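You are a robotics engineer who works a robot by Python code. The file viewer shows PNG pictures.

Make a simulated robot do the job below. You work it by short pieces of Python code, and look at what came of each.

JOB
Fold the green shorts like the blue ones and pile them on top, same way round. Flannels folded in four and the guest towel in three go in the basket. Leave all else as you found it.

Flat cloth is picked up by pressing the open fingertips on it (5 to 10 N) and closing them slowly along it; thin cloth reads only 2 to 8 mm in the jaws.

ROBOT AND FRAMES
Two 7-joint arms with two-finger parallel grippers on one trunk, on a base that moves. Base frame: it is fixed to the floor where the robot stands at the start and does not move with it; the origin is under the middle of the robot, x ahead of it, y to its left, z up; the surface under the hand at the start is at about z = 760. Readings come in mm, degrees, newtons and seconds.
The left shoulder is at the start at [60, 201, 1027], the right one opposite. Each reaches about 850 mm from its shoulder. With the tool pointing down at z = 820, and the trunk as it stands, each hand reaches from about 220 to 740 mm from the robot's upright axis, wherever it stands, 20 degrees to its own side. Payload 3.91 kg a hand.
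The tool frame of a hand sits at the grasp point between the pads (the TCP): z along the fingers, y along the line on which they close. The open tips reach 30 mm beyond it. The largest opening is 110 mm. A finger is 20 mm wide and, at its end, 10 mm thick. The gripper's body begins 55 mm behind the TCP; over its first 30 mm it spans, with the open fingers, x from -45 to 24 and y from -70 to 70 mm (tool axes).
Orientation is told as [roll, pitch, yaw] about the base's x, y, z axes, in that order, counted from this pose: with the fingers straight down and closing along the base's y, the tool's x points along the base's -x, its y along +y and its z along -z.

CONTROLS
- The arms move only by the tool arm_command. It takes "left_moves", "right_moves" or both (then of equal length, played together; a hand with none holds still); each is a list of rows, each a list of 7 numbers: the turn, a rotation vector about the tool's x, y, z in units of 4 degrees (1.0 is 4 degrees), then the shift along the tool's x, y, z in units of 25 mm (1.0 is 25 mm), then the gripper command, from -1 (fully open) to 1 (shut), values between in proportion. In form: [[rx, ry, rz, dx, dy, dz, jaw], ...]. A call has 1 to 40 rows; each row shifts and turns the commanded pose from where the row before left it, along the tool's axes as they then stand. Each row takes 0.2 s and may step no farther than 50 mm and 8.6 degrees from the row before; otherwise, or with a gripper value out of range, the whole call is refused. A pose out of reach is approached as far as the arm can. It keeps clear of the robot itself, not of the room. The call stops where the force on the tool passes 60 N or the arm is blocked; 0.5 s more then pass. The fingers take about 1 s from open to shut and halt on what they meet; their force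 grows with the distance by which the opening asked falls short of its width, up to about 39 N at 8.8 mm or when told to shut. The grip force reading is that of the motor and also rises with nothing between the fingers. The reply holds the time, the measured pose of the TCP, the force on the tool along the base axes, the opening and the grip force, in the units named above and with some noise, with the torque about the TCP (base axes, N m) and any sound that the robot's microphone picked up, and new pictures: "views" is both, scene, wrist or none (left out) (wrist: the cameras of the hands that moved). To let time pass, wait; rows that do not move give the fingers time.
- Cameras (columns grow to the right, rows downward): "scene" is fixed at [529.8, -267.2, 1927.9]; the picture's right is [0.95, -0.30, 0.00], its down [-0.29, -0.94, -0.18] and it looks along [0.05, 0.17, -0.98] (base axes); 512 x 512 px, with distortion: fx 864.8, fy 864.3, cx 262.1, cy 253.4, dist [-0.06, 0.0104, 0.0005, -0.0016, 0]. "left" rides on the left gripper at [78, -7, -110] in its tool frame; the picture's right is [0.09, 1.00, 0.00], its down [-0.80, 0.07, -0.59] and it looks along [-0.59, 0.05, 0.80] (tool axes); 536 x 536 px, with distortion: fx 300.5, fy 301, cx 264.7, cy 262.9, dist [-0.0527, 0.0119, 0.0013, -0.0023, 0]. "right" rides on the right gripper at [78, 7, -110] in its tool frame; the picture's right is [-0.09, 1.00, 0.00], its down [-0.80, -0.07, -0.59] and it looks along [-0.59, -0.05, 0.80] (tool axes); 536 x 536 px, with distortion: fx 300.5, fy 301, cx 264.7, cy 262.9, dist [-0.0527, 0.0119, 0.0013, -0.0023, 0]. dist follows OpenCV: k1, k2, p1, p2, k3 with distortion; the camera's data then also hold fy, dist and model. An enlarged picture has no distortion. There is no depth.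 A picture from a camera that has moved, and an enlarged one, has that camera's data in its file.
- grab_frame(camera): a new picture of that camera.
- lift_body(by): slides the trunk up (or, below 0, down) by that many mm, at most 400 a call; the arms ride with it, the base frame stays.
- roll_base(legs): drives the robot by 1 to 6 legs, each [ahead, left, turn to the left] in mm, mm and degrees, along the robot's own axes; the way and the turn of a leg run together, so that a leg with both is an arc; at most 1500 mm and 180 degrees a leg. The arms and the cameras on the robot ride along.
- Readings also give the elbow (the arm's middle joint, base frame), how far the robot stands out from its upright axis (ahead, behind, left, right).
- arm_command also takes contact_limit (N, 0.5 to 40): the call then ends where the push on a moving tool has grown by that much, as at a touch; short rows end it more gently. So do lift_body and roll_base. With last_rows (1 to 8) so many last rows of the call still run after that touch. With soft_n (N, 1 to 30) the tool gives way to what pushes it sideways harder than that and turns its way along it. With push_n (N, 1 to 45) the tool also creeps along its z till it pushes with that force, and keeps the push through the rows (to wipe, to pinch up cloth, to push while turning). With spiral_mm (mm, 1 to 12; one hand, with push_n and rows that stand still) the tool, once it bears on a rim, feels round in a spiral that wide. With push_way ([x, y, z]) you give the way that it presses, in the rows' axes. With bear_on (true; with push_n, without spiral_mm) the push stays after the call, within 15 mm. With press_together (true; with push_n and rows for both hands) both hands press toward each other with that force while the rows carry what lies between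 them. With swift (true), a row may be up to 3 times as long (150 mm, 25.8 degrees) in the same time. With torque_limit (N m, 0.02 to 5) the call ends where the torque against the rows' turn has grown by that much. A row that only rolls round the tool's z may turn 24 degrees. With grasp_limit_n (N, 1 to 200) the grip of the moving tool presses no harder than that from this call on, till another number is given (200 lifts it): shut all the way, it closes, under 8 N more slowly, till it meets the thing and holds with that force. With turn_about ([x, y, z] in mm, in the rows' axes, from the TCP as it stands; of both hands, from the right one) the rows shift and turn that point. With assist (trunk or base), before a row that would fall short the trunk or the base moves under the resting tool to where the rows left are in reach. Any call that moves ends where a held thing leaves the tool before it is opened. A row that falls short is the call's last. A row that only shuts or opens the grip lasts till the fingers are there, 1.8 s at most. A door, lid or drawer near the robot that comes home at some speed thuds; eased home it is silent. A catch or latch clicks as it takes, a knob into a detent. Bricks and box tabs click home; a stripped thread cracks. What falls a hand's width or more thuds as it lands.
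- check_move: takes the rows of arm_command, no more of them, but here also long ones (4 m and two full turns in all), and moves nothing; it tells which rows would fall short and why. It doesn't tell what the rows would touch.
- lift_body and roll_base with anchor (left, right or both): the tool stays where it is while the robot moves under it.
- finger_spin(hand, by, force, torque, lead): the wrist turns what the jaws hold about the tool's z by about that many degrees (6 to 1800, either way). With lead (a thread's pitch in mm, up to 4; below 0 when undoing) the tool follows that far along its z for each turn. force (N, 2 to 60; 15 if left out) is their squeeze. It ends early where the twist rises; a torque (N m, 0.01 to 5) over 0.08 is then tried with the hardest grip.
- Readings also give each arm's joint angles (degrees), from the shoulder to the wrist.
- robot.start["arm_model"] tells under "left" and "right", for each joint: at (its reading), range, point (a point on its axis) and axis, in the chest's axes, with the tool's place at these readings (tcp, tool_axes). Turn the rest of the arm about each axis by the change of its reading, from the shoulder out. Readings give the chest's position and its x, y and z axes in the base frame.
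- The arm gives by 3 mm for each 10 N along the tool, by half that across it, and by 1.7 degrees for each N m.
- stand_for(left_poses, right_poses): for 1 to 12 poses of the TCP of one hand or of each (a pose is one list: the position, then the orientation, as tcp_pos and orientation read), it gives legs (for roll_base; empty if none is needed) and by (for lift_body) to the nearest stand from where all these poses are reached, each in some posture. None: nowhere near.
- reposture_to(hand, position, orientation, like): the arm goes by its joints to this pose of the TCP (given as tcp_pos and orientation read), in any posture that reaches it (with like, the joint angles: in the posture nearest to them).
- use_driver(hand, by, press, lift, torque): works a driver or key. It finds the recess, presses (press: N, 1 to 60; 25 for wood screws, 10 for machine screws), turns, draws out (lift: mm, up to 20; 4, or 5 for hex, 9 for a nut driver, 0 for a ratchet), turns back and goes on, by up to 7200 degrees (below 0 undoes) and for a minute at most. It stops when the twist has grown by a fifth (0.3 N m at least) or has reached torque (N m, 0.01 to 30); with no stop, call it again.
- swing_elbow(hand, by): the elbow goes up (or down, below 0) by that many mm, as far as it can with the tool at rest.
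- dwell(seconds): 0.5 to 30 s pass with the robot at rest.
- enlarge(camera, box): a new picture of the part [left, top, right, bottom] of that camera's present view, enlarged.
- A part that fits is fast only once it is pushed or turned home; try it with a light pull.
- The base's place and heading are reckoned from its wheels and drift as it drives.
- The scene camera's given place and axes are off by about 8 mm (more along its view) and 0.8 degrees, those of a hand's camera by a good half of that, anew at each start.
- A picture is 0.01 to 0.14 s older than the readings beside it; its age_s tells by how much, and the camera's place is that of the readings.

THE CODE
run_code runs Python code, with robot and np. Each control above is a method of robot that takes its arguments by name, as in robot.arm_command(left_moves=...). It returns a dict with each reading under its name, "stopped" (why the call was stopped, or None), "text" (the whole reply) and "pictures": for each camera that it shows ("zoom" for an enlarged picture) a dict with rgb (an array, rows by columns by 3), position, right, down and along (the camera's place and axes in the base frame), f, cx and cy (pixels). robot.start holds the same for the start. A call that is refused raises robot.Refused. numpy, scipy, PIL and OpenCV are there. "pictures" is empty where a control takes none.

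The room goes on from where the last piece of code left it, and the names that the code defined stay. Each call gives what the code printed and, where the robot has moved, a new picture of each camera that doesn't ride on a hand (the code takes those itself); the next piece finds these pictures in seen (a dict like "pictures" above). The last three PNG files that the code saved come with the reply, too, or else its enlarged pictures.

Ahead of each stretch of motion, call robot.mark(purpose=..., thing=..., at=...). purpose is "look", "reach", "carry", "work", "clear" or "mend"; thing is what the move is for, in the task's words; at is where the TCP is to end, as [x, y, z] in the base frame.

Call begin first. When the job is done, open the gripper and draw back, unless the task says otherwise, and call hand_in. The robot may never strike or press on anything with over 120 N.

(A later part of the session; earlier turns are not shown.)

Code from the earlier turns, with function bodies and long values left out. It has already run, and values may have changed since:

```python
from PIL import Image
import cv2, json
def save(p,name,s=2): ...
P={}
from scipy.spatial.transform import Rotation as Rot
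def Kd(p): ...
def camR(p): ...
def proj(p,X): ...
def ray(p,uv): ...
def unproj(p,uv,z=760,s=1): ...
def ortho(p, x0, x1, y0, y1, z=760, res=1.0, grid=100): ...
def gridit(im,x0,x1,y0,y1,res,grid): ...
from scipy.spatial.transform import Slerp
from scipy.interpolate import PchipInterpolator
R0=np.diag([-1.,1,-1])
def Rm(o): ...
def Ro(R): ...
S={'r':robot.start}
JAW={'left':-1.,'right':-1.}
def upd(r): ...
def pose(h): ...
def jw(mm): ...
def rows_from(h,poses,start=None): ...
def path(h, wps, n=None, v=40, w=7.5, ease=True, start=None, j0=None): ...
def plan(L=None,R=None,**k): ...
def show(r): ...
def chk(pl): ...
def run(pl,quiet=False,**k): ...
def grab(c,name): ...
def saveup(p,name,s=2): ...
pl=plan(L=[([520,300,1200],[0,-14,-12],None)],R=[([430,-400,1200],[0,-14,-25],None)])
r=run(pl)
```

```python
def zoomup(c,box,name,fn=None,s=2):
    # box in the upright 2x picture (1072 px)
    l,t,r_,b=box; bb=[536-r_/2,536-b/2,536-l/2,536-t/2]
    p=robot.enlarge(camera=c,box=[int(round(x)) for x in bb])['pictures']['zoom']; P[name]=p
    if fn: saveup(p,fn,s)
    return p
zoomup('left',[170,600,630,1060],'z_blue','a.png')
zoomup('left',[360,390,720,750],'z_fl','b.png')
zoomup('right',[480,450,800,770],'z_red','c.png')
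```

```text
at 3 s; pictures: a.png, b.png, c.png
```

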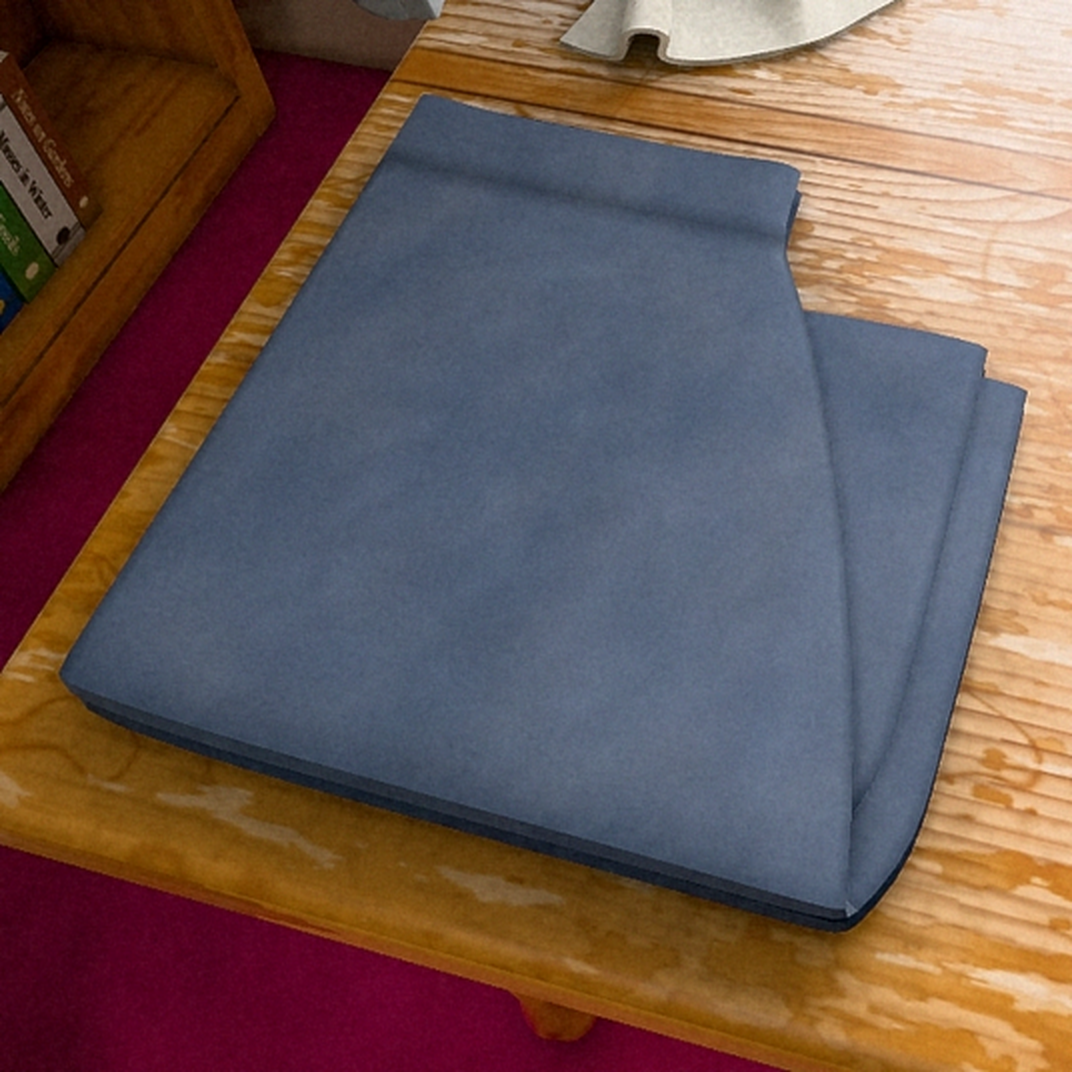

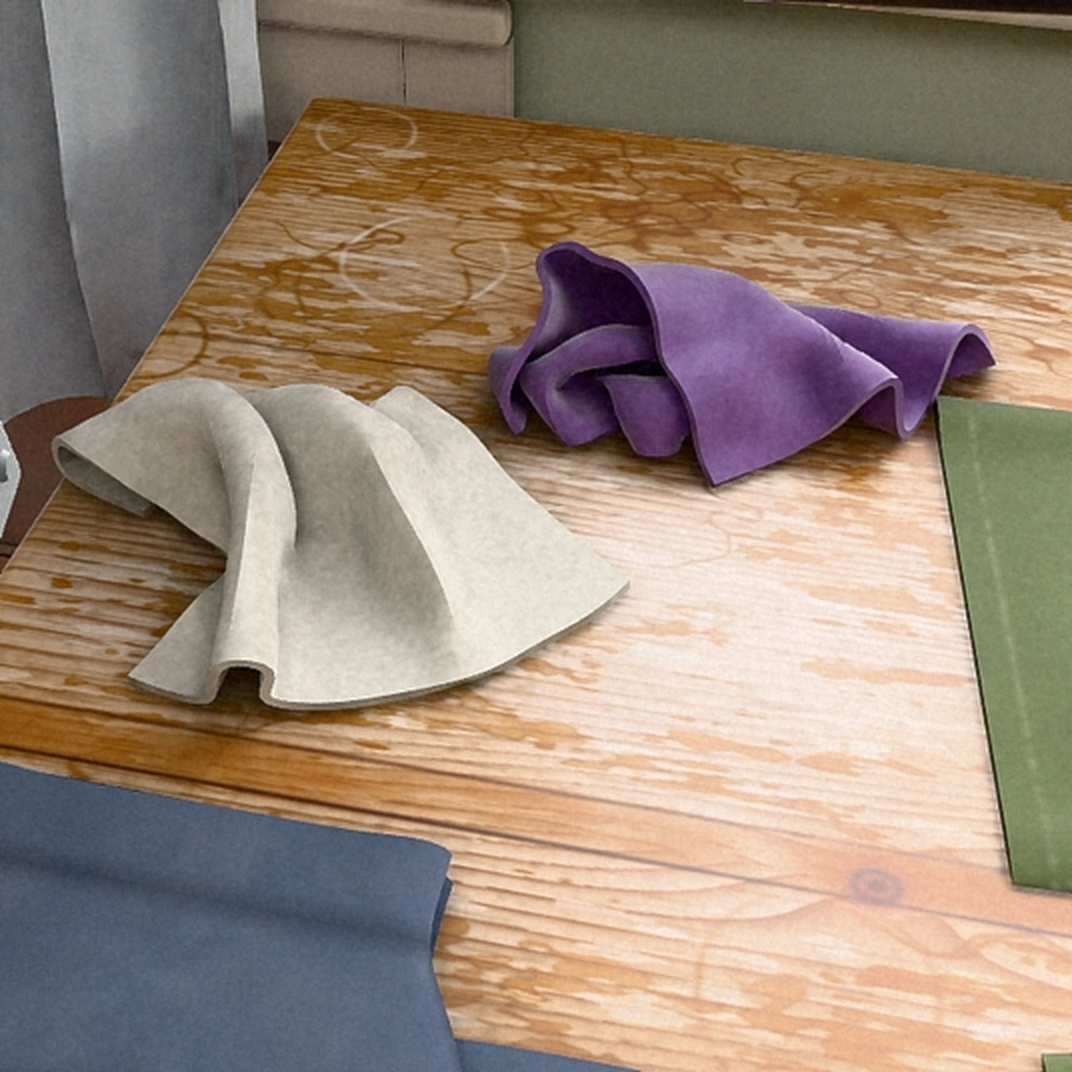

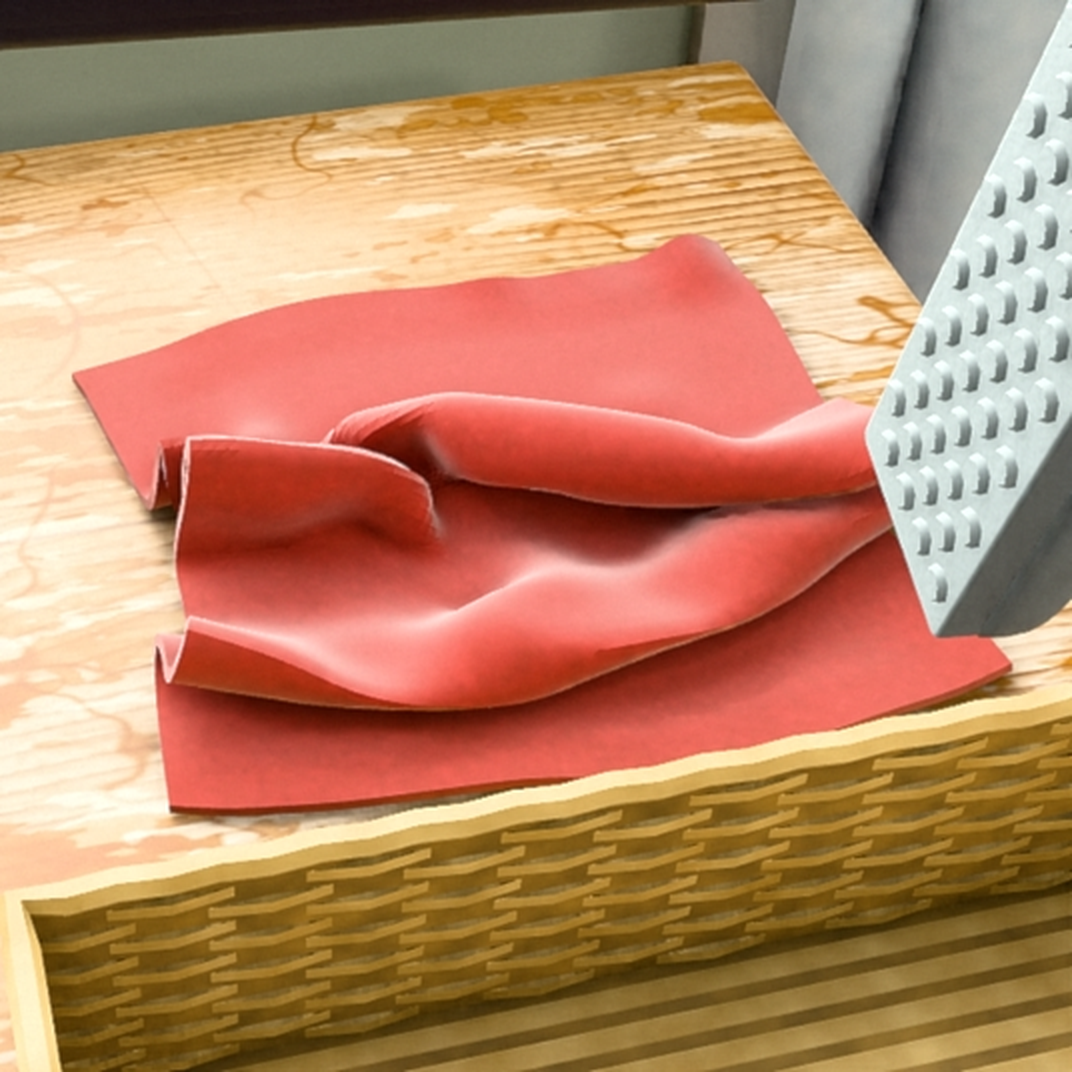

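```python
Image.fromarray(ortho(P['left1'],300,1500,-500,800,res=1.1)).save('a.png')
Image.fromarray(ortho(P['right1'],100,1300,-1100,200,res=1.1)).save('b.png')
def unup(p,uv,z=760,s=2):
    H,W=p['rgb'].shape[:2]; uv=np.atleast_2d(np.array(uv,float)); uv=(uv+0.5)/s-0.5
    return unproj(p,np.array([W-1,H-1])-uv,z)
np.set_printoptions(precision=1,suppress=True,linewidth=150)
print('table',unup(P['left1'],[[133,945],[463,423],[1070,492],[560,1070]]),unup(P['right1'],[[705,469],[0,557],[832,645]]))
print('green',unup(P['left1'],[[676,524],[700,686],[711,747],[891,726],[1037,599]]),unup(P['right1'],[[374,640],[447,1044],[66,894]]))
```

```text
table [[ 598.6  601.2  760. ]
 [1403.3  322.3  760. ]
 [1090.2 -654.6  760. ]
 [ 489.   284.2  760. ]] [[ 928.8 -980.9  760. ]
 [1285.9   27.4  760. ]
 [ 570.4 -852.2  760. ]]
green [[1072.9   25.   760. ]
 [ 791.5   84.4  760. ]
 [ 718.3   97.6  760. ]
 [ 717.5  -97.8  760. ]
 [ 869.6 -402.1  760. ]] [[ 850.3 -403.4  760. ]
 [ 457.  -327.1  760. ]
 [ 707.   -82.1  760. ]]
at 3 s; pictures: a.png, b.png
```

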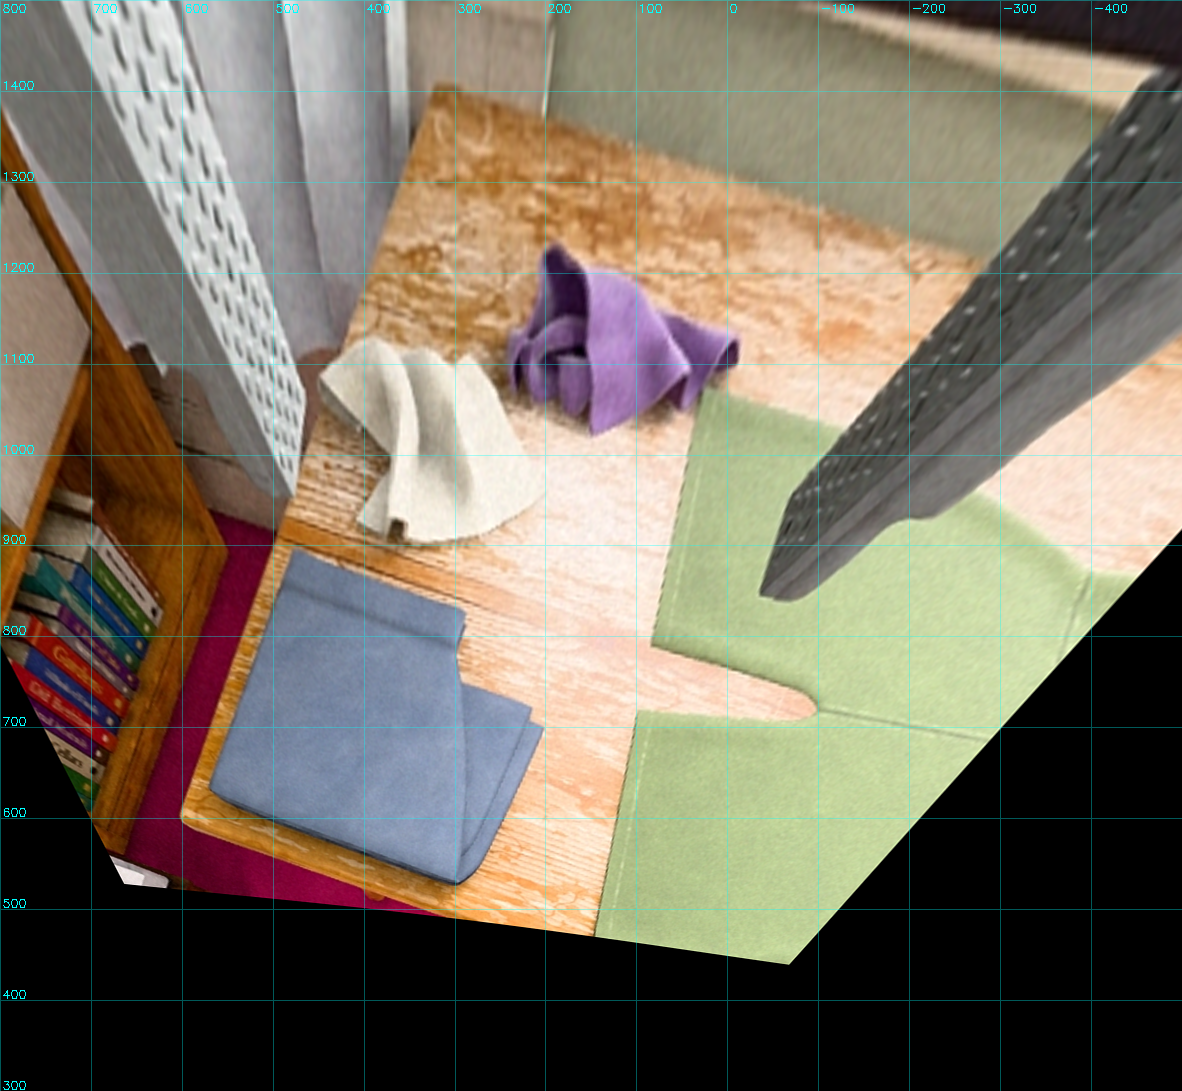

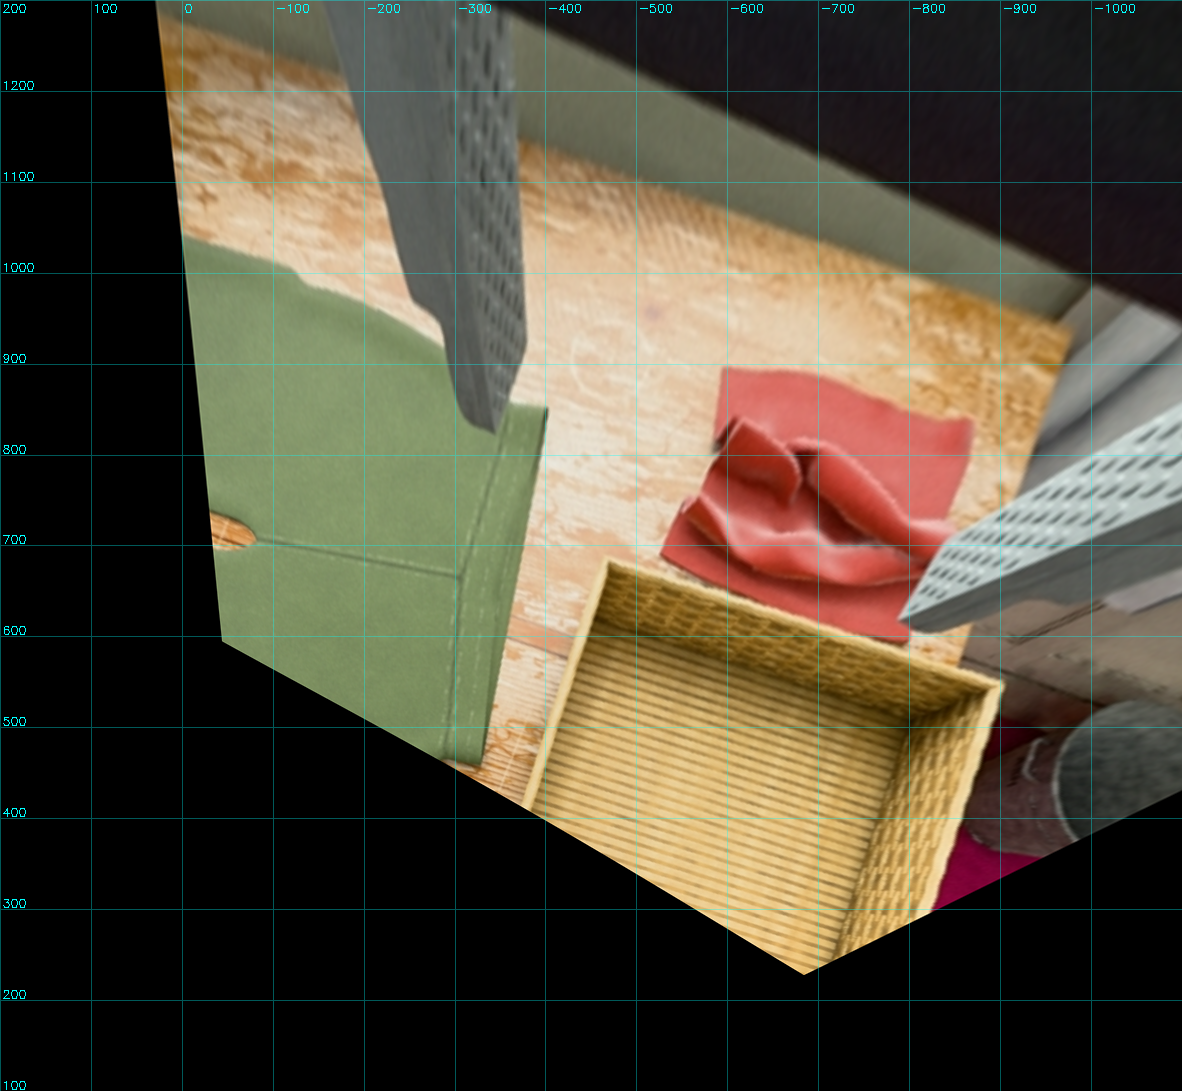

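```python
P['scene1']=seen['scene'] if 'scene' in seen else grab('scene','scene1')
# sharper scene tiles
def tiles(c,name,boxes):
    out=[]
    for i,b in enumerate(boxes):
        p=robot.enlarge(camera=c,box=b)['pictures']['zoom']; P[f'{name}_{i}']=p; out.append(p)
    return out
ts=tiles('scene','s1',[[0,0,256,256],[256,0,512,256],[0,256,256,512],[256,256,512,512]])
tl=tiles('left','l1',[[0,0,268,268],[134,0,402,268],[0,100,268,368],[134,100,402,368]])
tr=tiles('right','r1',[[268,0,536,268],[134,0,402,268],[268,100,536,368]])
for t in ts: print({k:(v if k!='rgb' else v.shape) for k,v in t.items()})
save(ts[2],'a.png',2)
save(P['left1'],'b.png',2); save(P['right1'],'c.png',2)
```

```text
{'position': array([ 529.8, -267.2, 1927.9]), 'right': array([ 1. , -0.3,  0. ]), 'down': array([-0.3, -0.9, -0.2]), 'along': array([ 0.1,  0.2, -1. ]), 'f': 1710.9, 'cx': 522.5, 'cy': 506.7, 'age_s': 0.104, 'rgb': (512, 512, 3)}
{'position': array([ 529.8, -267.2, 1927.9]), 'right': array([ 1. , -0.3,  0. ]), 'down': array([-0.3, -0.9, -0.2]), 'along': array([ 0.1,  0.2, -1. ]), 'f': 1708.2, 'cx': 12.1, 'cy': 506.7, 'age_s': 0.104, 'rgb': (512, 512, 3)}
{'position': array([ 529.8, -267.2, 1927.9]), 'right': array([ 1. , -0.3,  0. ]), 'down': array([-0.3, -0.9, -0.2]), 'along': array([ 0.1,  0.2, -1. ]), 'f': 1712.6, 'cx': 523.0, 'cy': -5.1, 'age_s': 0.104, 'rgb': (512, 512, 3)}
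{'position': array([ 529.8, -267.2, 1927.9]), 'right': array([ 1. , -0.3,  0. ]), 'down': array([-0.3, -0.9, -0.2]), 'along': array([ 0.1,  0.2, -1. ]), 'f': 1709.3, 'cx': 12.0, 'cy': -5.1, 'age_s': 0.104, 'rgb': (512, 512, 3)}
at 3 s; pictures: a.png, b.png, c.png
```

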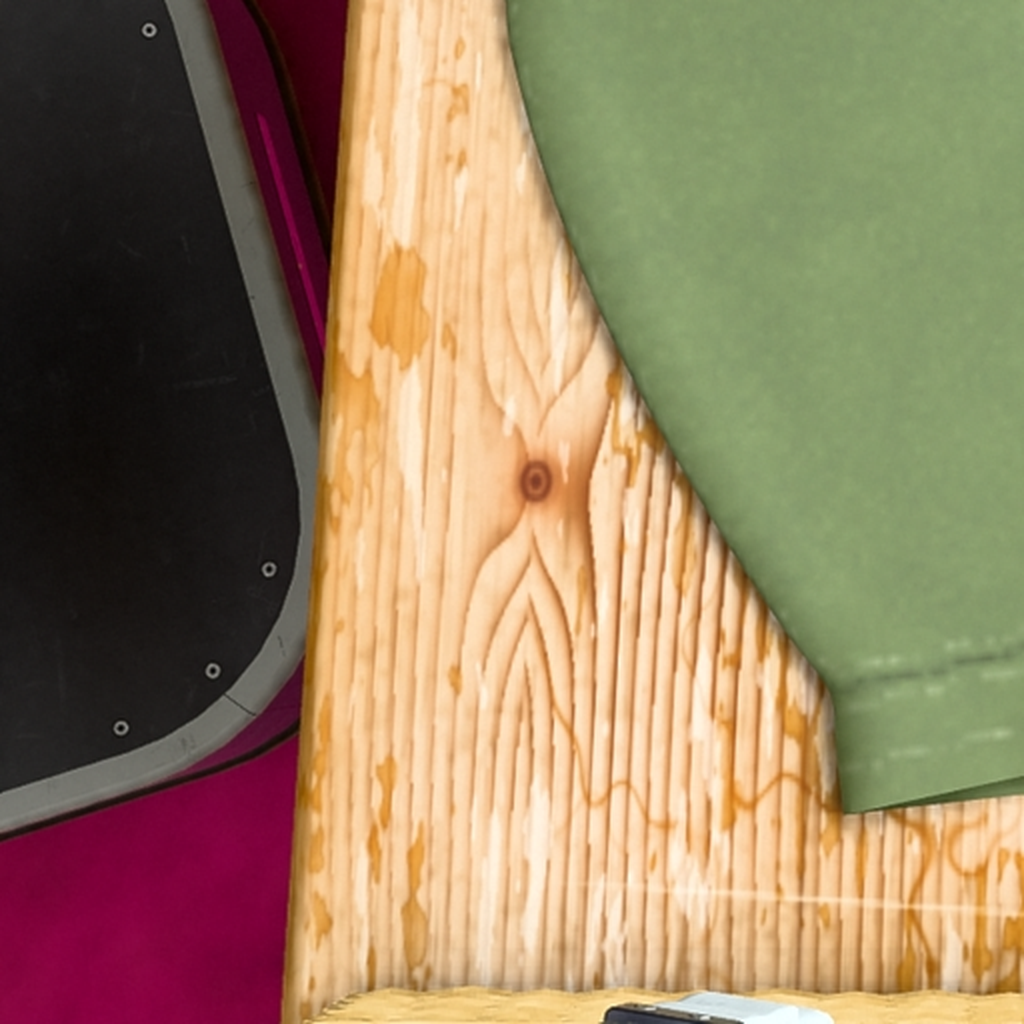

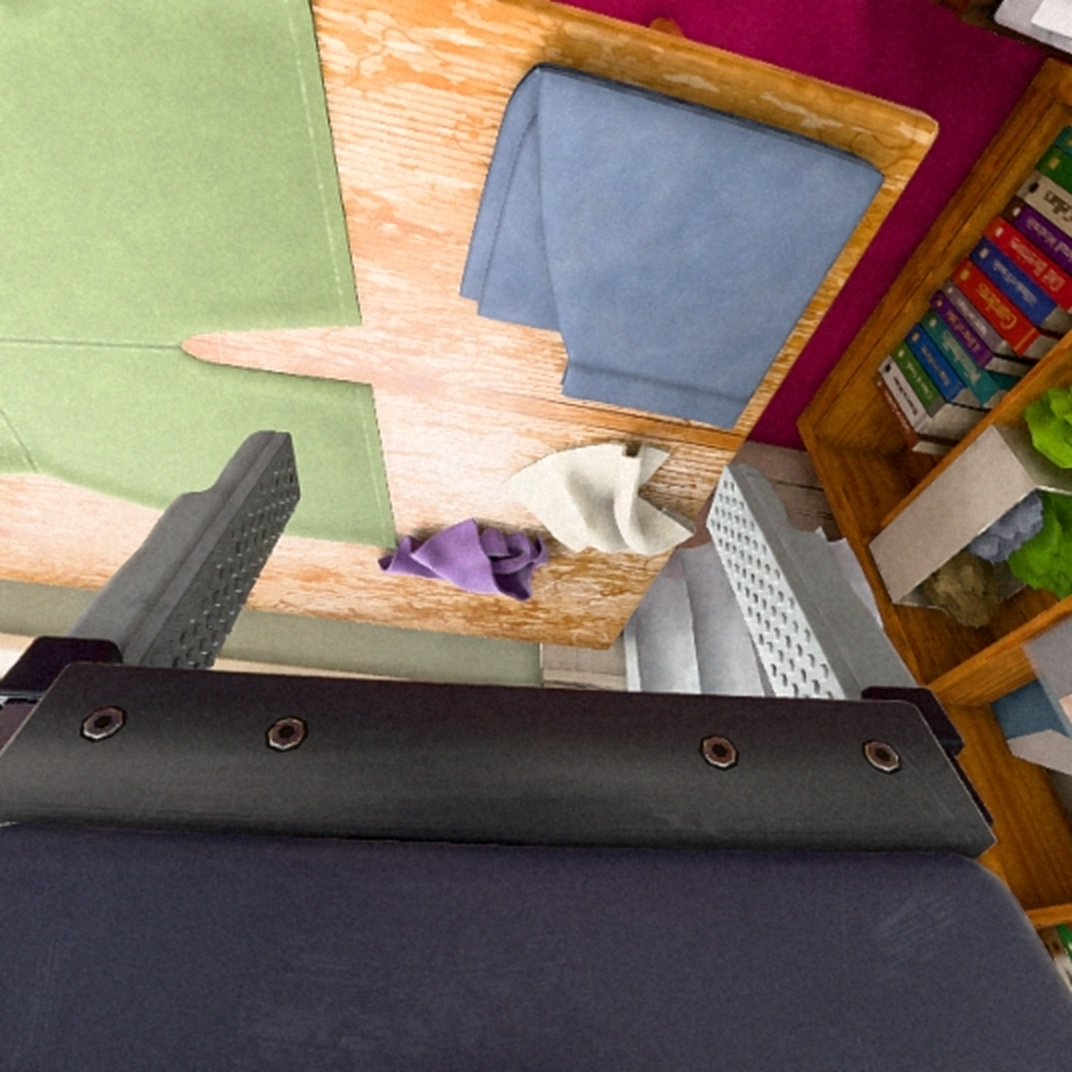

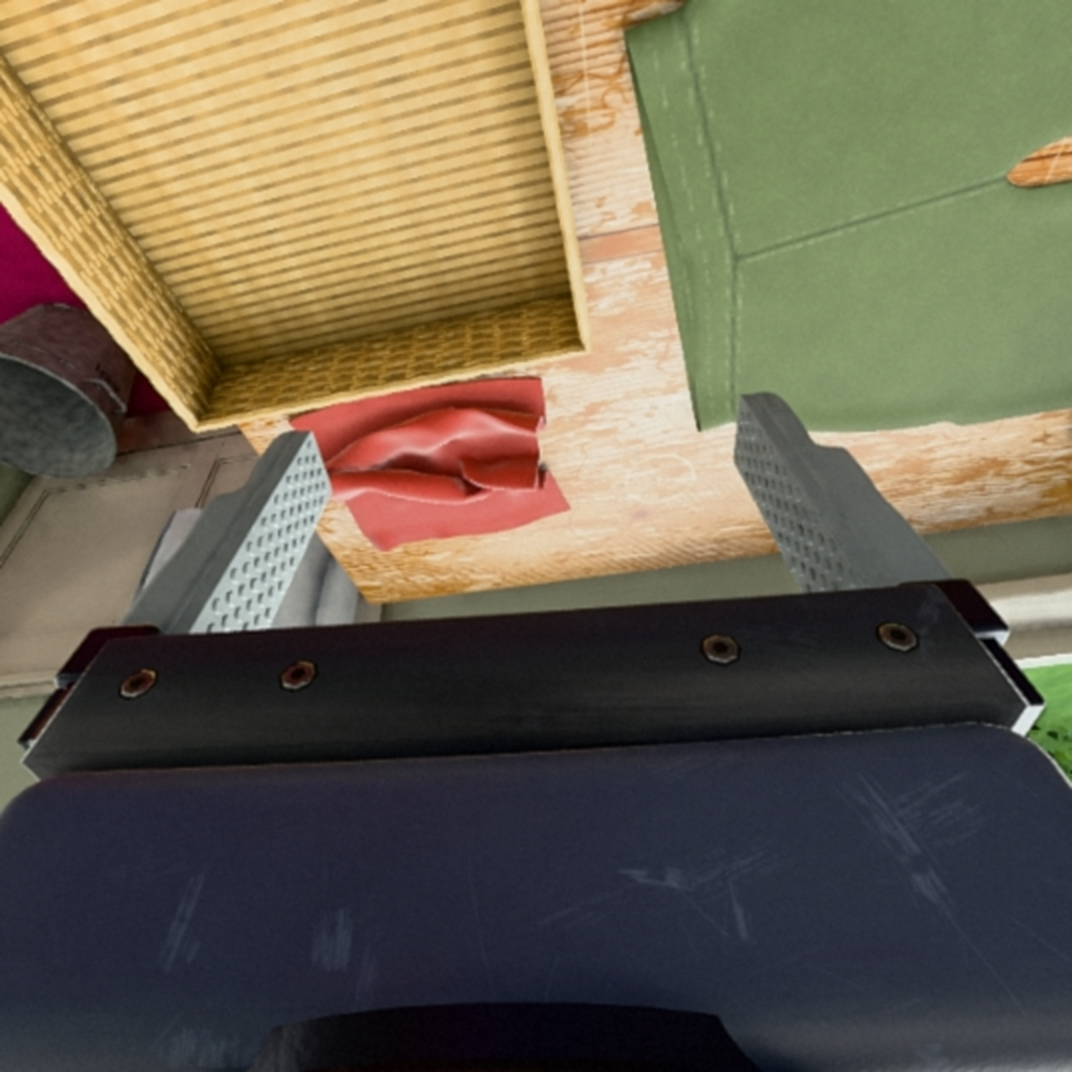

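```python
from scipy.optimize import least_squares
def camof(name):
    return 'scene' if name.startswith(('scene','s1','zs','sc')) else ('left' if name.startswith(('left','l','zl')) else 'right')
CAL={c:np.zeros(6) for c in('scene','left','right')}
def corr(p,x):
    q=dict(p); R=camR(p); Rn=Rot.from_rotvec(np.radians(x[:3])).as_matrix()@R
    q['right'],q['down'],q['along']=Rn; q['position']=np.array(p['position'])+R.T@x[3:6]; return q
def C(name,c=None): return corr(P[name],CAL[c or camof(name)])
def h2(u): return (np.array(u,float)+0.5)/2-0.5
M=[] # (nameA,uvA,nameB,uvB,dz,sigma)
def addm(*obs,dz=2,sg=1.5):
    for i in range(len(obs)):
        for j in range(i+1,len(obs)): M.append((obs[i][0],h2(obs[i][1]),obs[j][0],h2(obs[j][1]),dz,sg))
addm(('scene0',(185,241)),('left0',(551,190)))
addm(('scene0',(586,202)),('left0',(429,654)),('left1',(360,324)))
addm(('scene0',(682,192)),('left1',(371,385)))
addm(('scene0',(668,458)),('left1',(181,346)),('right1',(1006,178)))
addm(('scene0',(424,920)),('right0',(423,496)),('right1',(625,29)))
addm(('scene0',(1013,849)),('right1',(697,432)))
addm(('scene0',(267,754)),('right0',(675,349)),dz=0)
addm(('scene0',(712,792)),('right1',(738,259)))
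def solve(M,z0=760,zs=15,extra=None):
    groups={}
    for m in M: groups.setdefault((m[0],m[2]),[]).append(m)
    G=[(a,b,np.array([m[1] for m in g]),np.array([m[3] for m in g]),np.array([m[4] for m in g]),np.array([m[5] for m in g])) for (a,b),g in groups.items()]
    def f(x):
        cal={'scene':x[0:6],'left':x[6:12],'right':x[12:18]}; res=[]
        for a,b,ua,ub,dz,sg in G:
            A=unproj(corr(P[a],cal[camof(a)]),ua,x[18]+dz); B=unproj(corr(P[b],cal[camof(b)]),ub,x[18]+dz)
            res.append(((A-B)[:,:2]/sg[:,None]).ravel())
        res=np.concatenate(res); res=np.sign(res)*np.sqrt(2*(np.sqrt(1+res**2)-1))
        pr=np.r_[x[0:3]/0.6,x[3:6]/[6,6,12],x[6:9]/0.4,x[9:12]/3,x[12:15]/0.4,x[15:18]/3,(x[18]-z0)/zs]
        return np.r_[res,pr,extra(cal,x[18]) if extra else []]
    s=least_squares(f,np.r_[CAL['scene'],CAL['left'],CAL['right'],z0]); x=s.x
    CAL.update(scene=x[0:6],left=x[6:12],right=x[12:18])
    print({k:np.round(v,2).tolist() for k,v in CAL.items()},'z',x[18],'rms',np.sqrt(np.mean(s.fun**2)))
    return x[18]
ZT=solve(M)
def hp(im):
    g=im.astype(np.float32); g=g[...,2]*0.6+g[...,1]*0.4
    return cv2.GaussianBlur(g,(0,0),1.2)-cv2.GaussianBlur(g,(0,0),7)
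def woodmask(im):
    f=cv2.GaussianBlur(im,(0,0),2).astype(int); return ((f[...,0]>f[...,1]+4)&(f[...,1]>f[...,2]-5)&(f[...,1]>90)).astype(np.uint8)
def automatch(a,b,box,z,win=22,sr=9,step=22,th=0.6):
    x0,x1,y0,y1=box; A=ortho(C(a),*box,z=z,grid=0); B=ortho(C(b),*box,z=z,grid=0)
    ma=cv2.erode(woodmask(A)&woodmask(B),np.ones((2*win+5,2*win+5),np.uint8),borderValue=0); ha,hb=hp(A),hp(B); out=[];ds=[]
    for r in range(win+sr,A.shape[0]-win-sr,step):
        for c in range(win+sr,A.shape[1]-win-sr,step):
            if not ma[r,c]: continue
            cc=cv2.matchTemplate(hb[r-win-sr:r+win+sr+1,c-win-sr:c+win+sr+1],ha[r-win:r+win+1,c-win:c+win+1],cv2.TM_CCOEFF_NORMED)
            i,j=np.unravel_index(cc.argmax(),cc.shape)
            if cc[i,j]<th or min(i,j)==0 or max(i,j)==2*sr: continue
            di=0.5*(cc[i-1,j]-cc[i+1,j])/(cc[i-1,j]-2*cc[i,j]+cc[i+1,j]); dj=0.5*(cc[i,j-1]-cc[i,j+1])/(cc[i,j-1]-2*cc[i,j]+cc[i,j+1])
            Xa=[x1-r,y1-c,z]; Xb=[x1-(r+i-sr+di),y1-(c+j-sr+dj),z]
            out.append((a,proj(C(a),Xa)[0],b,proj(C(b),Xb)[0],0,1.0)); ds.append(np.subtract(Xb,Xa)[:2])
    print(a,b,len(out),np.mean(ds,0) if ds else '',np.std(ds,0) if ds else ''); return out
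box=(200,1100,-520,400)
M2=[]
for a,b in [('scene1','left0'),('scene1','left1'),('scene1','right0'),('scene1','right1'),('left0','left1'),('right0','right1')]:
    M2+=automatch(a,b,box,ZT,win=16,step=16)
ZT=solve(M+M2)
for h in('left','right'):
    s=robot.start; p0=np.array(s[h+'_tcp_pos']); R=Rm(s[h+'_orientation'])
    print(h,(proj(C(h+'0'),[p0+R@np.array([x,y,30]) for y in(-55,55) for x in (10,-10)])+0.5)*2-0.5)
```

```text
{'scene': [0.54, -0.75, 0.06, 0.31, 0.3, 7.87], 'left': [-0.15, -0.18, -0.46, 1.08, -3.5, -1.6], 'right': [-0.23, -0.09, -0.2, 0.32, 2.32, 1.27]} z 765.5836819598405 rms 0.6882787025973539
scene1 left0 66 [ 3.1 -0.8] [0.1 0.3]
scene1 left1 152 [2.  0.1] [0.5 1. ]
scene1 right0 91 [-0.5 -0.1] [0.9 1.6]
scene1 right1 59 [-1.9  0.4] [1.2 0.6]
left0 left1 64 [-1.6  1.5] [0.4 0.3]
right0 right1 17 [ 0.6 -0.3] [2.6 2.5]
{'scene': [0.48, -0.87, 0.35, 2.88, -1.72, 1.24], 'left': [-0.08, -0.64, -0.12, 2.96, -3.62, -1.08], 'right': [0.25, -0.61, -0.22, -2.52, 4.51, 0.28]} z 762.9886814117962 rms 0.5384730907263321
left [[294.4 416.5]
 [304.3 483.1]
 [718.6 449.9]
 [699.4 511.6]]
right [[318.9 414.2]
 [339.6 478.8]
 [744.7 379.2]
 [735.8 447.9]]
at 3 s; pictures: none, as the robot has not moved
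```

```python
e=unproj(C('scene1'),[[104,10],[72,500]],ZT); print(e, np.degrees(np.arctan2(-(e[0]-e[1])[0],(e[0]-e[1])[1])))
print('far',unup(C('left1'),[[463,423],[133,945]],ZT),unup(C('right1'),[[705,469]],ZT))
TY=-19.0
RT=Rot.from_euler('z',TY,degrees=True).as_matrix()
DR=np.zeros(3)  # base drift: x,y,yaw of (reckoned) frame against true
def T2B(q): return np.array(q,float)@RT.T
def B2T(p): return np.array(p,float)@RT
def inT(p):
    q=dict(p)
    for k in('position','right','down','along'): q[k]=B2T(p[k])
    return q
def CT(name,c=None): return inT(C(name,c))
def comp(names,box,z,res=1.0,grid=50):
    out=None
    for n in names:
        im=ortho(CT(n),*box,z=z,res=res,grid=0)
        if out is None: out=im
        else:
            m=cv2.erode((im.sum(2)>0).astype(np.uint8),np.ones((5,5)))>0; out[m]=im[m]
    return gridit(out,*box,res,grid) if grid else out
Image.fromarray(comp(['right1','s1_0','s1_1','s1_2','s1_3'],(280,1080,-330,470),ZT+2,res=0.75)).save('a.png')
Image.fromarray(comp(['left1','z_blue','z_fl'],(300,1250,330,830),ZT+20,res=0.8)).save('b.png')
Image.fromarray(comp(['right1','z_red'],(330,1250,-700,-100),ZT+3,res=0.8)).save('c.png')
# base outline
for z in (200,250,300,350): print(z,unproj(C('scene1'),[[0,216],[0,464],[70,340],[55,280]],z))
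```

```text
[[ 497.2  322.5  763. ]
 [ 275.3 -323.1  763. ]] -18.974889986744955
far [[1390.1  337.1  763. ]
 [ 592.7  609.   763. ]] [[ 940.3 -979.9  763. ]]
200 [[ 158.1  235.5  200. ]
 [  34.2 -243.5  200. ]
 [ 228.9  -50.3  200. ]
 [ 231.6   75.   200. ]]
250 [[ 168.9  220.9  250. ]
 [  48.6 -244.2  250. ]
 [ 237.7  -56.5  250. ]
 [ 240.3   65.2  250. ]]
300 [[ 179.8  206.4  300. ]
 [  63.1 -244.9  300. ]
 [ 246.5  -62.8  300. ]
 [ 249.1   55.3  300. ]]
350 [[ 190.6  191.9  350. ]
 [  77.5 -245.5  350. ]
 [ 255.3  -69.   350. ]
 [ 257.8   45.4  350. ]]
at 3 s; pictures: a.png, b.png, c.png
```

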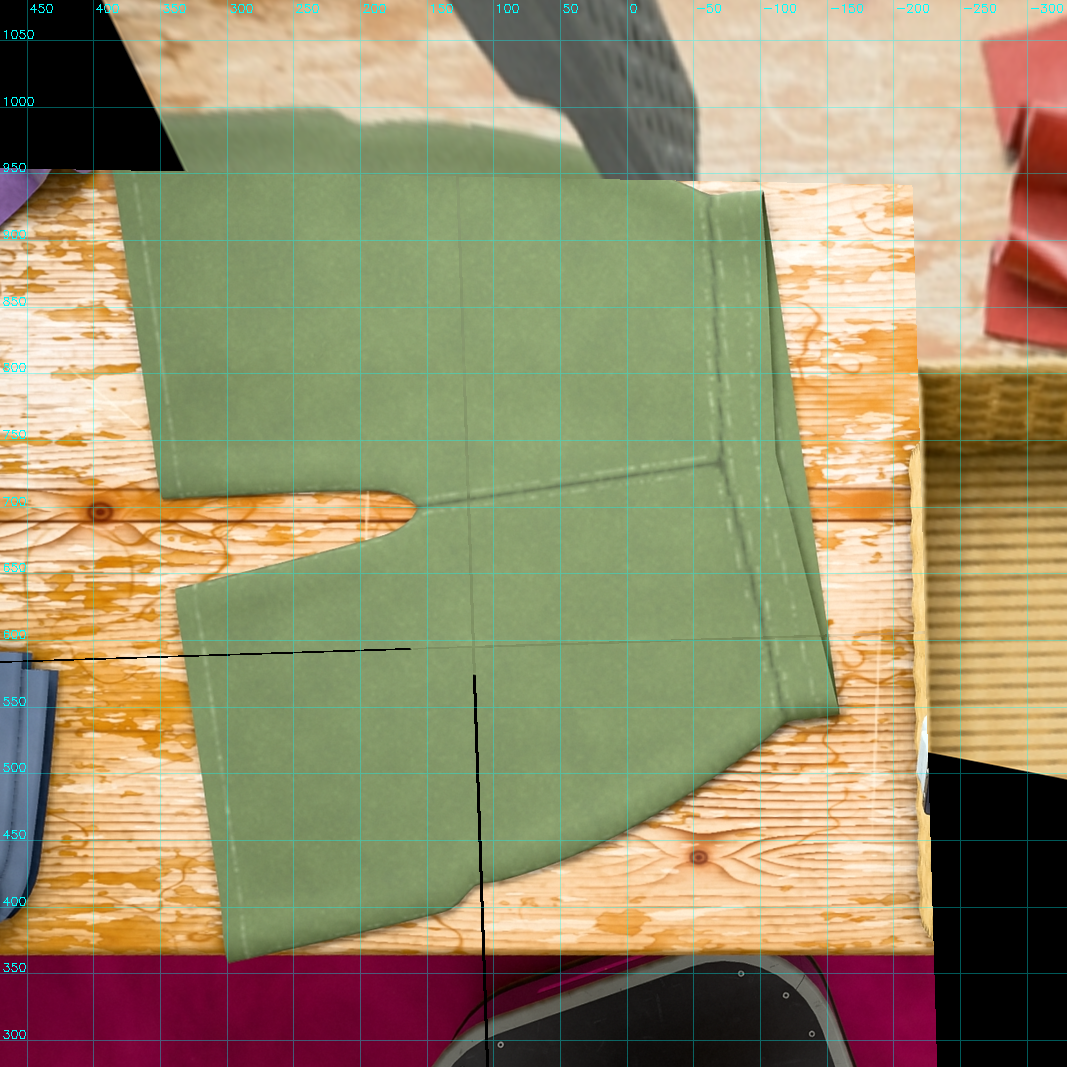

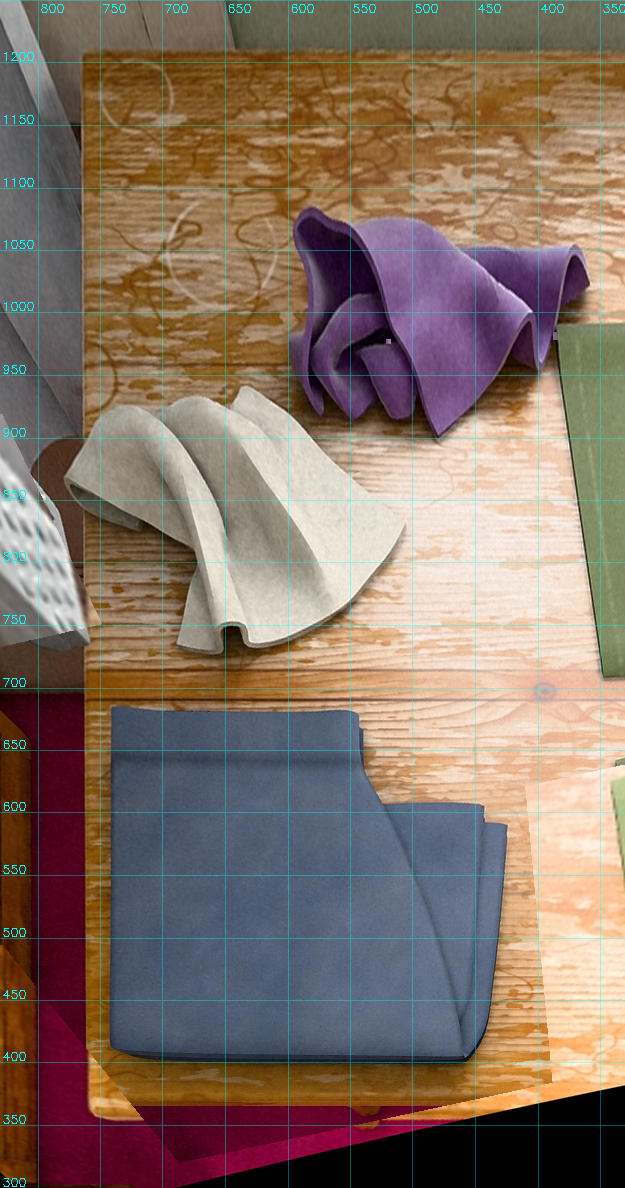

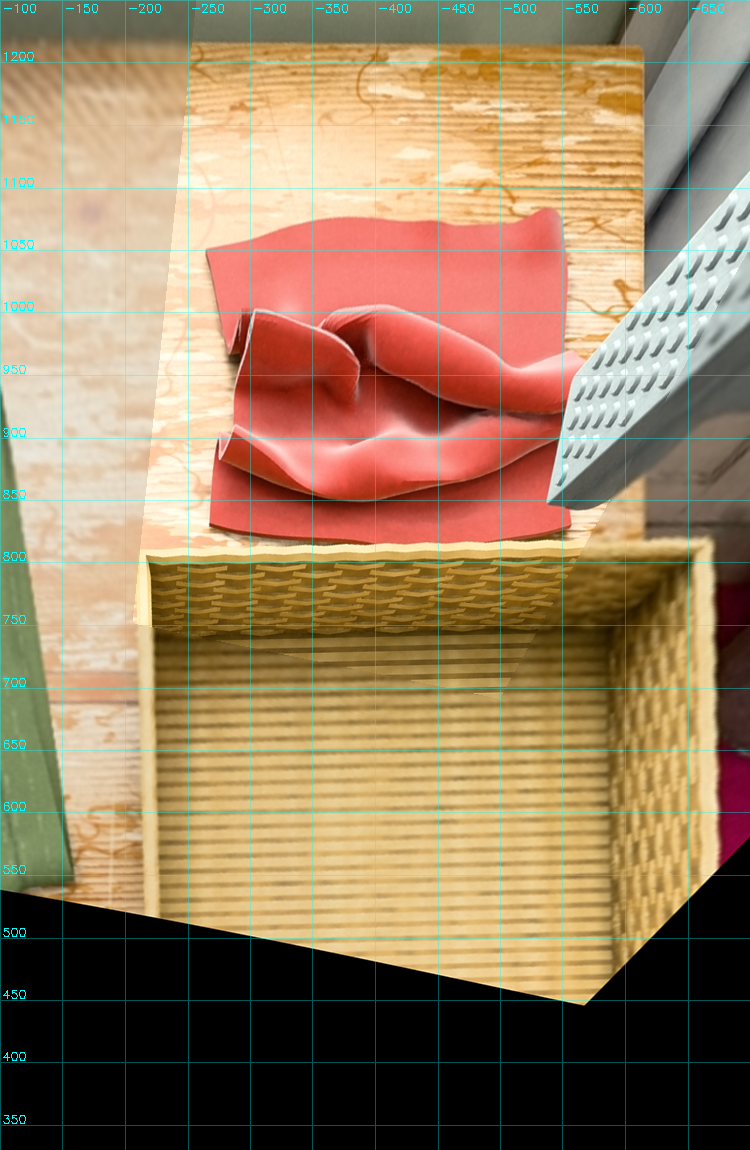

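```python
c=CT('left1'); print('cam',c['position'],CT('left0')['position'],CT('right0')['position'],CT('right1')['position'])
for z in(0,100,200): print(z,'foot',unup(CT('z_blue'),[[556,1040],[515,1000],[597,1018]],z))
print('shelf floor',unup(c,[[272,652],[30,1010],[70,1050],[110,1060],[0,1015]],0))
print('bucket',unup(CT('right1'),[[1020,765],[940,700]],0))
zoomup('left',[0,900,172,1072],'z_floor','a.png',1.5)
zoomup('left',[330,960,442,1072],'z_foot','b.png',1.5)
AM=robot.start['arm_model']
def fk(h,q,frames=False):
    m=AM[h]; R=np.eye(3); t=np.zeros(3); pts=[]
    for a,p,q0,qi in zip(m['axis'],m['point'],m['at'],q):
        a=np.array(a);p=np.array(p); pts.append(R@p+t)
        Ri=Rot.from_rotvec(a/np.linalg.norm(a)*np.radians(qi-q0)).as_matrix(); t=R@(p-Ri@p)+t; R=R@Ri
    out=(R@np.array(m['tcp'])+t, R@np.array(m['tool_axes']).T)
    return out+(np.array(pts),) if frames else out
for h in('left','right'):
    p,R=fk(h,S['r'][h+'_joint angles']); ca=np.array(S['r']['chest axes']); print(ca.T@p+S['r']['chest position'],Ro(ca.T@R),S['r'][h+'_tcp_pos'])
print(S['r']['chest position'])
```

```text
cam [ 288.2  437.3 1284.9] [ 334.6  275.1 1032.3] [ 353.8 -149.2 1040.2] [ 436.3 -223.7 1290.3]
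0 foot [[454.6 691.7   0. ]
 [469.7 730.9   0. ]
 [472.9 666.5   0. ]]
100 foot [[442.3 671.7 100. ]
 [456.2 707.8 100. ]
 [459.1 648.4 100. ]]
200 foot [[429.9 651.6 200. ]
 [442.7 684.8 200. ]
 [445.4 630.4 200. ]]
shelf floor [[1180.7 1376.     0. ]
 [ 337.8 1361.9    0. ]
 [ 307.9 1248.8    0. ]
 [ 312.9 1172.3    0. ]
 [ 319.1 1407.9    0. ]]
bucket [[  954.3 -1410.8     0. ]
 [ 1156.8 -1351.8     0. ]]
[ 517.3  300.6 1195.9] [  0.1 -13.8 -12.2] [519.4, 300.6, 1199.2]
[ 426.8 -399.1 1195.9] [  0.1 -14.1 -24.9] [429.0, -399.4, 1199.2]
[1.5, -0.1, 1031.2]
at 3 s; pictures: a.png, b.png
```

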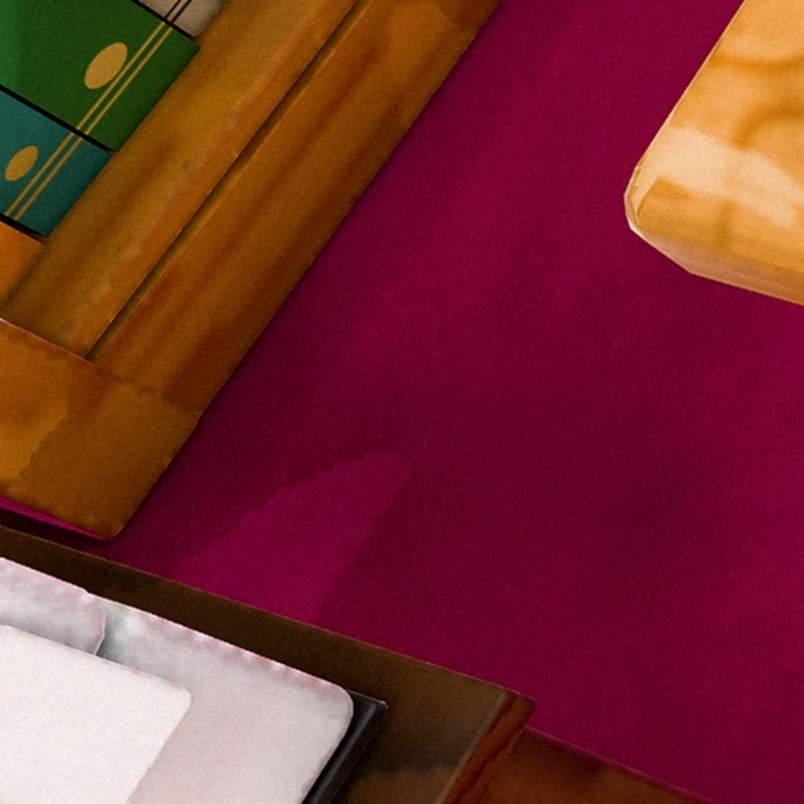

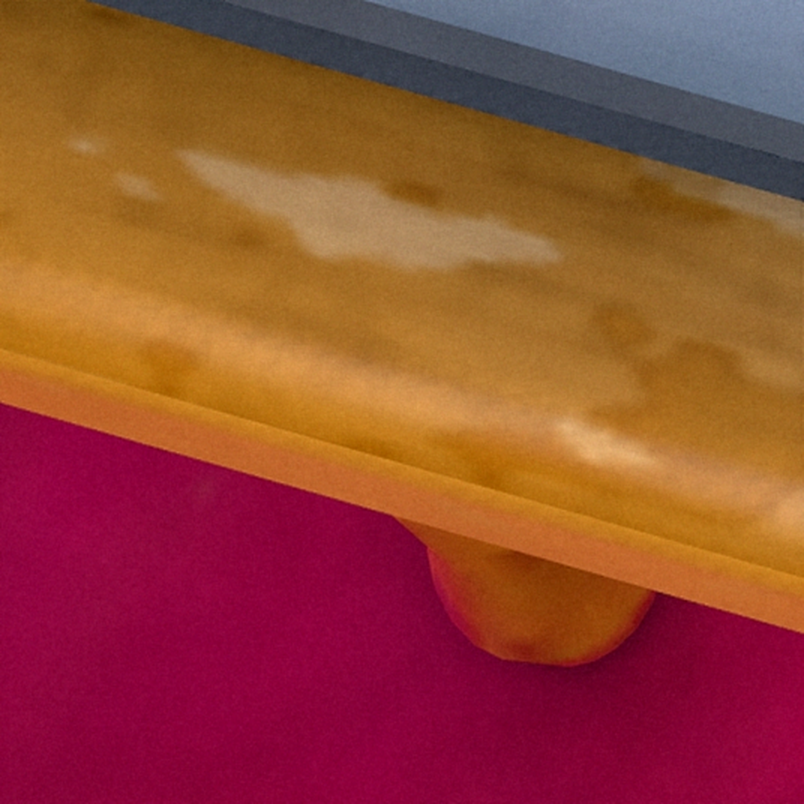

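```python
def rawuv(p,uv,s=2,up=True):
    H,W=p['rgb'].shape[:2]; uv=(np.array(uv,float)+0.5)/s-0.5
    return np.array([W-1,H-1])-uv if up else uv
def tri(*obs):
    A=np.zeros((3,3));b=np.zeros(3);L=[]
    for p,uv in obs:
        v=ray(p,uv)[0]; Mx=np.eye(3)-np.outer(v,v); A+=Mx; b+=Mx@p['position']; L.append((Mx,p['position']))
    X=np.linalg.solve(A,b); return X,[round(float(np.linalg.norm(Mx@(X-o))),1) for Mx,o in L]
zf=CT('z_floor','left')
print(tri((zf,rawuv(zf,[535,700],1.5)),(CT('left0'),h2([921,278]))))
zb=CT('z_blue','left'); zl=CT('zl0','left'); zs=CT('zs0','scene')
print('pile corner',tri((zb,rawuv(zb,[1027,393])),(zl,rawuv(zl,[1009,428])),(zs,h2([850,274]))))
print('pile corner2',tri((zb,rawuv(zb,[987,348])),(zl,rawuv(zl,[977,380])),(zs,h2([910,196]))))
print('pile fold corner',tri((zb,rawuv(zb,[846,906])),(zl,rawuv(zl,[503,853])),(zs,h2([78,92]))))
print('navy',tri((zl,rawuv(zl,[1014,467])),(zs,h2([848,302]))))
for z in(0,): print('foot',unup(CT('z_foot','left'),[[545,665],[430,560],[655,595]],0,s=1.5))
im=P['left0']['rgb'][60:260,400:536]; Image.fromarray(np.clip(im*1.8,0,255).astype(np.uint8)).resize((680,1000),Image.LANCZOS).save('a.png')
```

```text
(array([ 296.3, 1574.6, -785.4]), [61.5, 61.5])
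pile corner (array([577.7, 427.6, 779.7]), [0.5, 0.8, 0.7])
pile corner2 (array([591.6, 446.2, 782.7]), [0.3, 0.5, 0.6])
pile fold corner (array([394.8, 462.1, 788.3]), [0.7, 1.4, 1.4])
navy (array([577.6, 427.4, 763.8]), [0.5, 0.5])
foot [[439.5 689.4   0. ]
 [452.5 726.    0. ]
 [458.2 667.3   0. ]]
at 3 s; pictures: a.png
```

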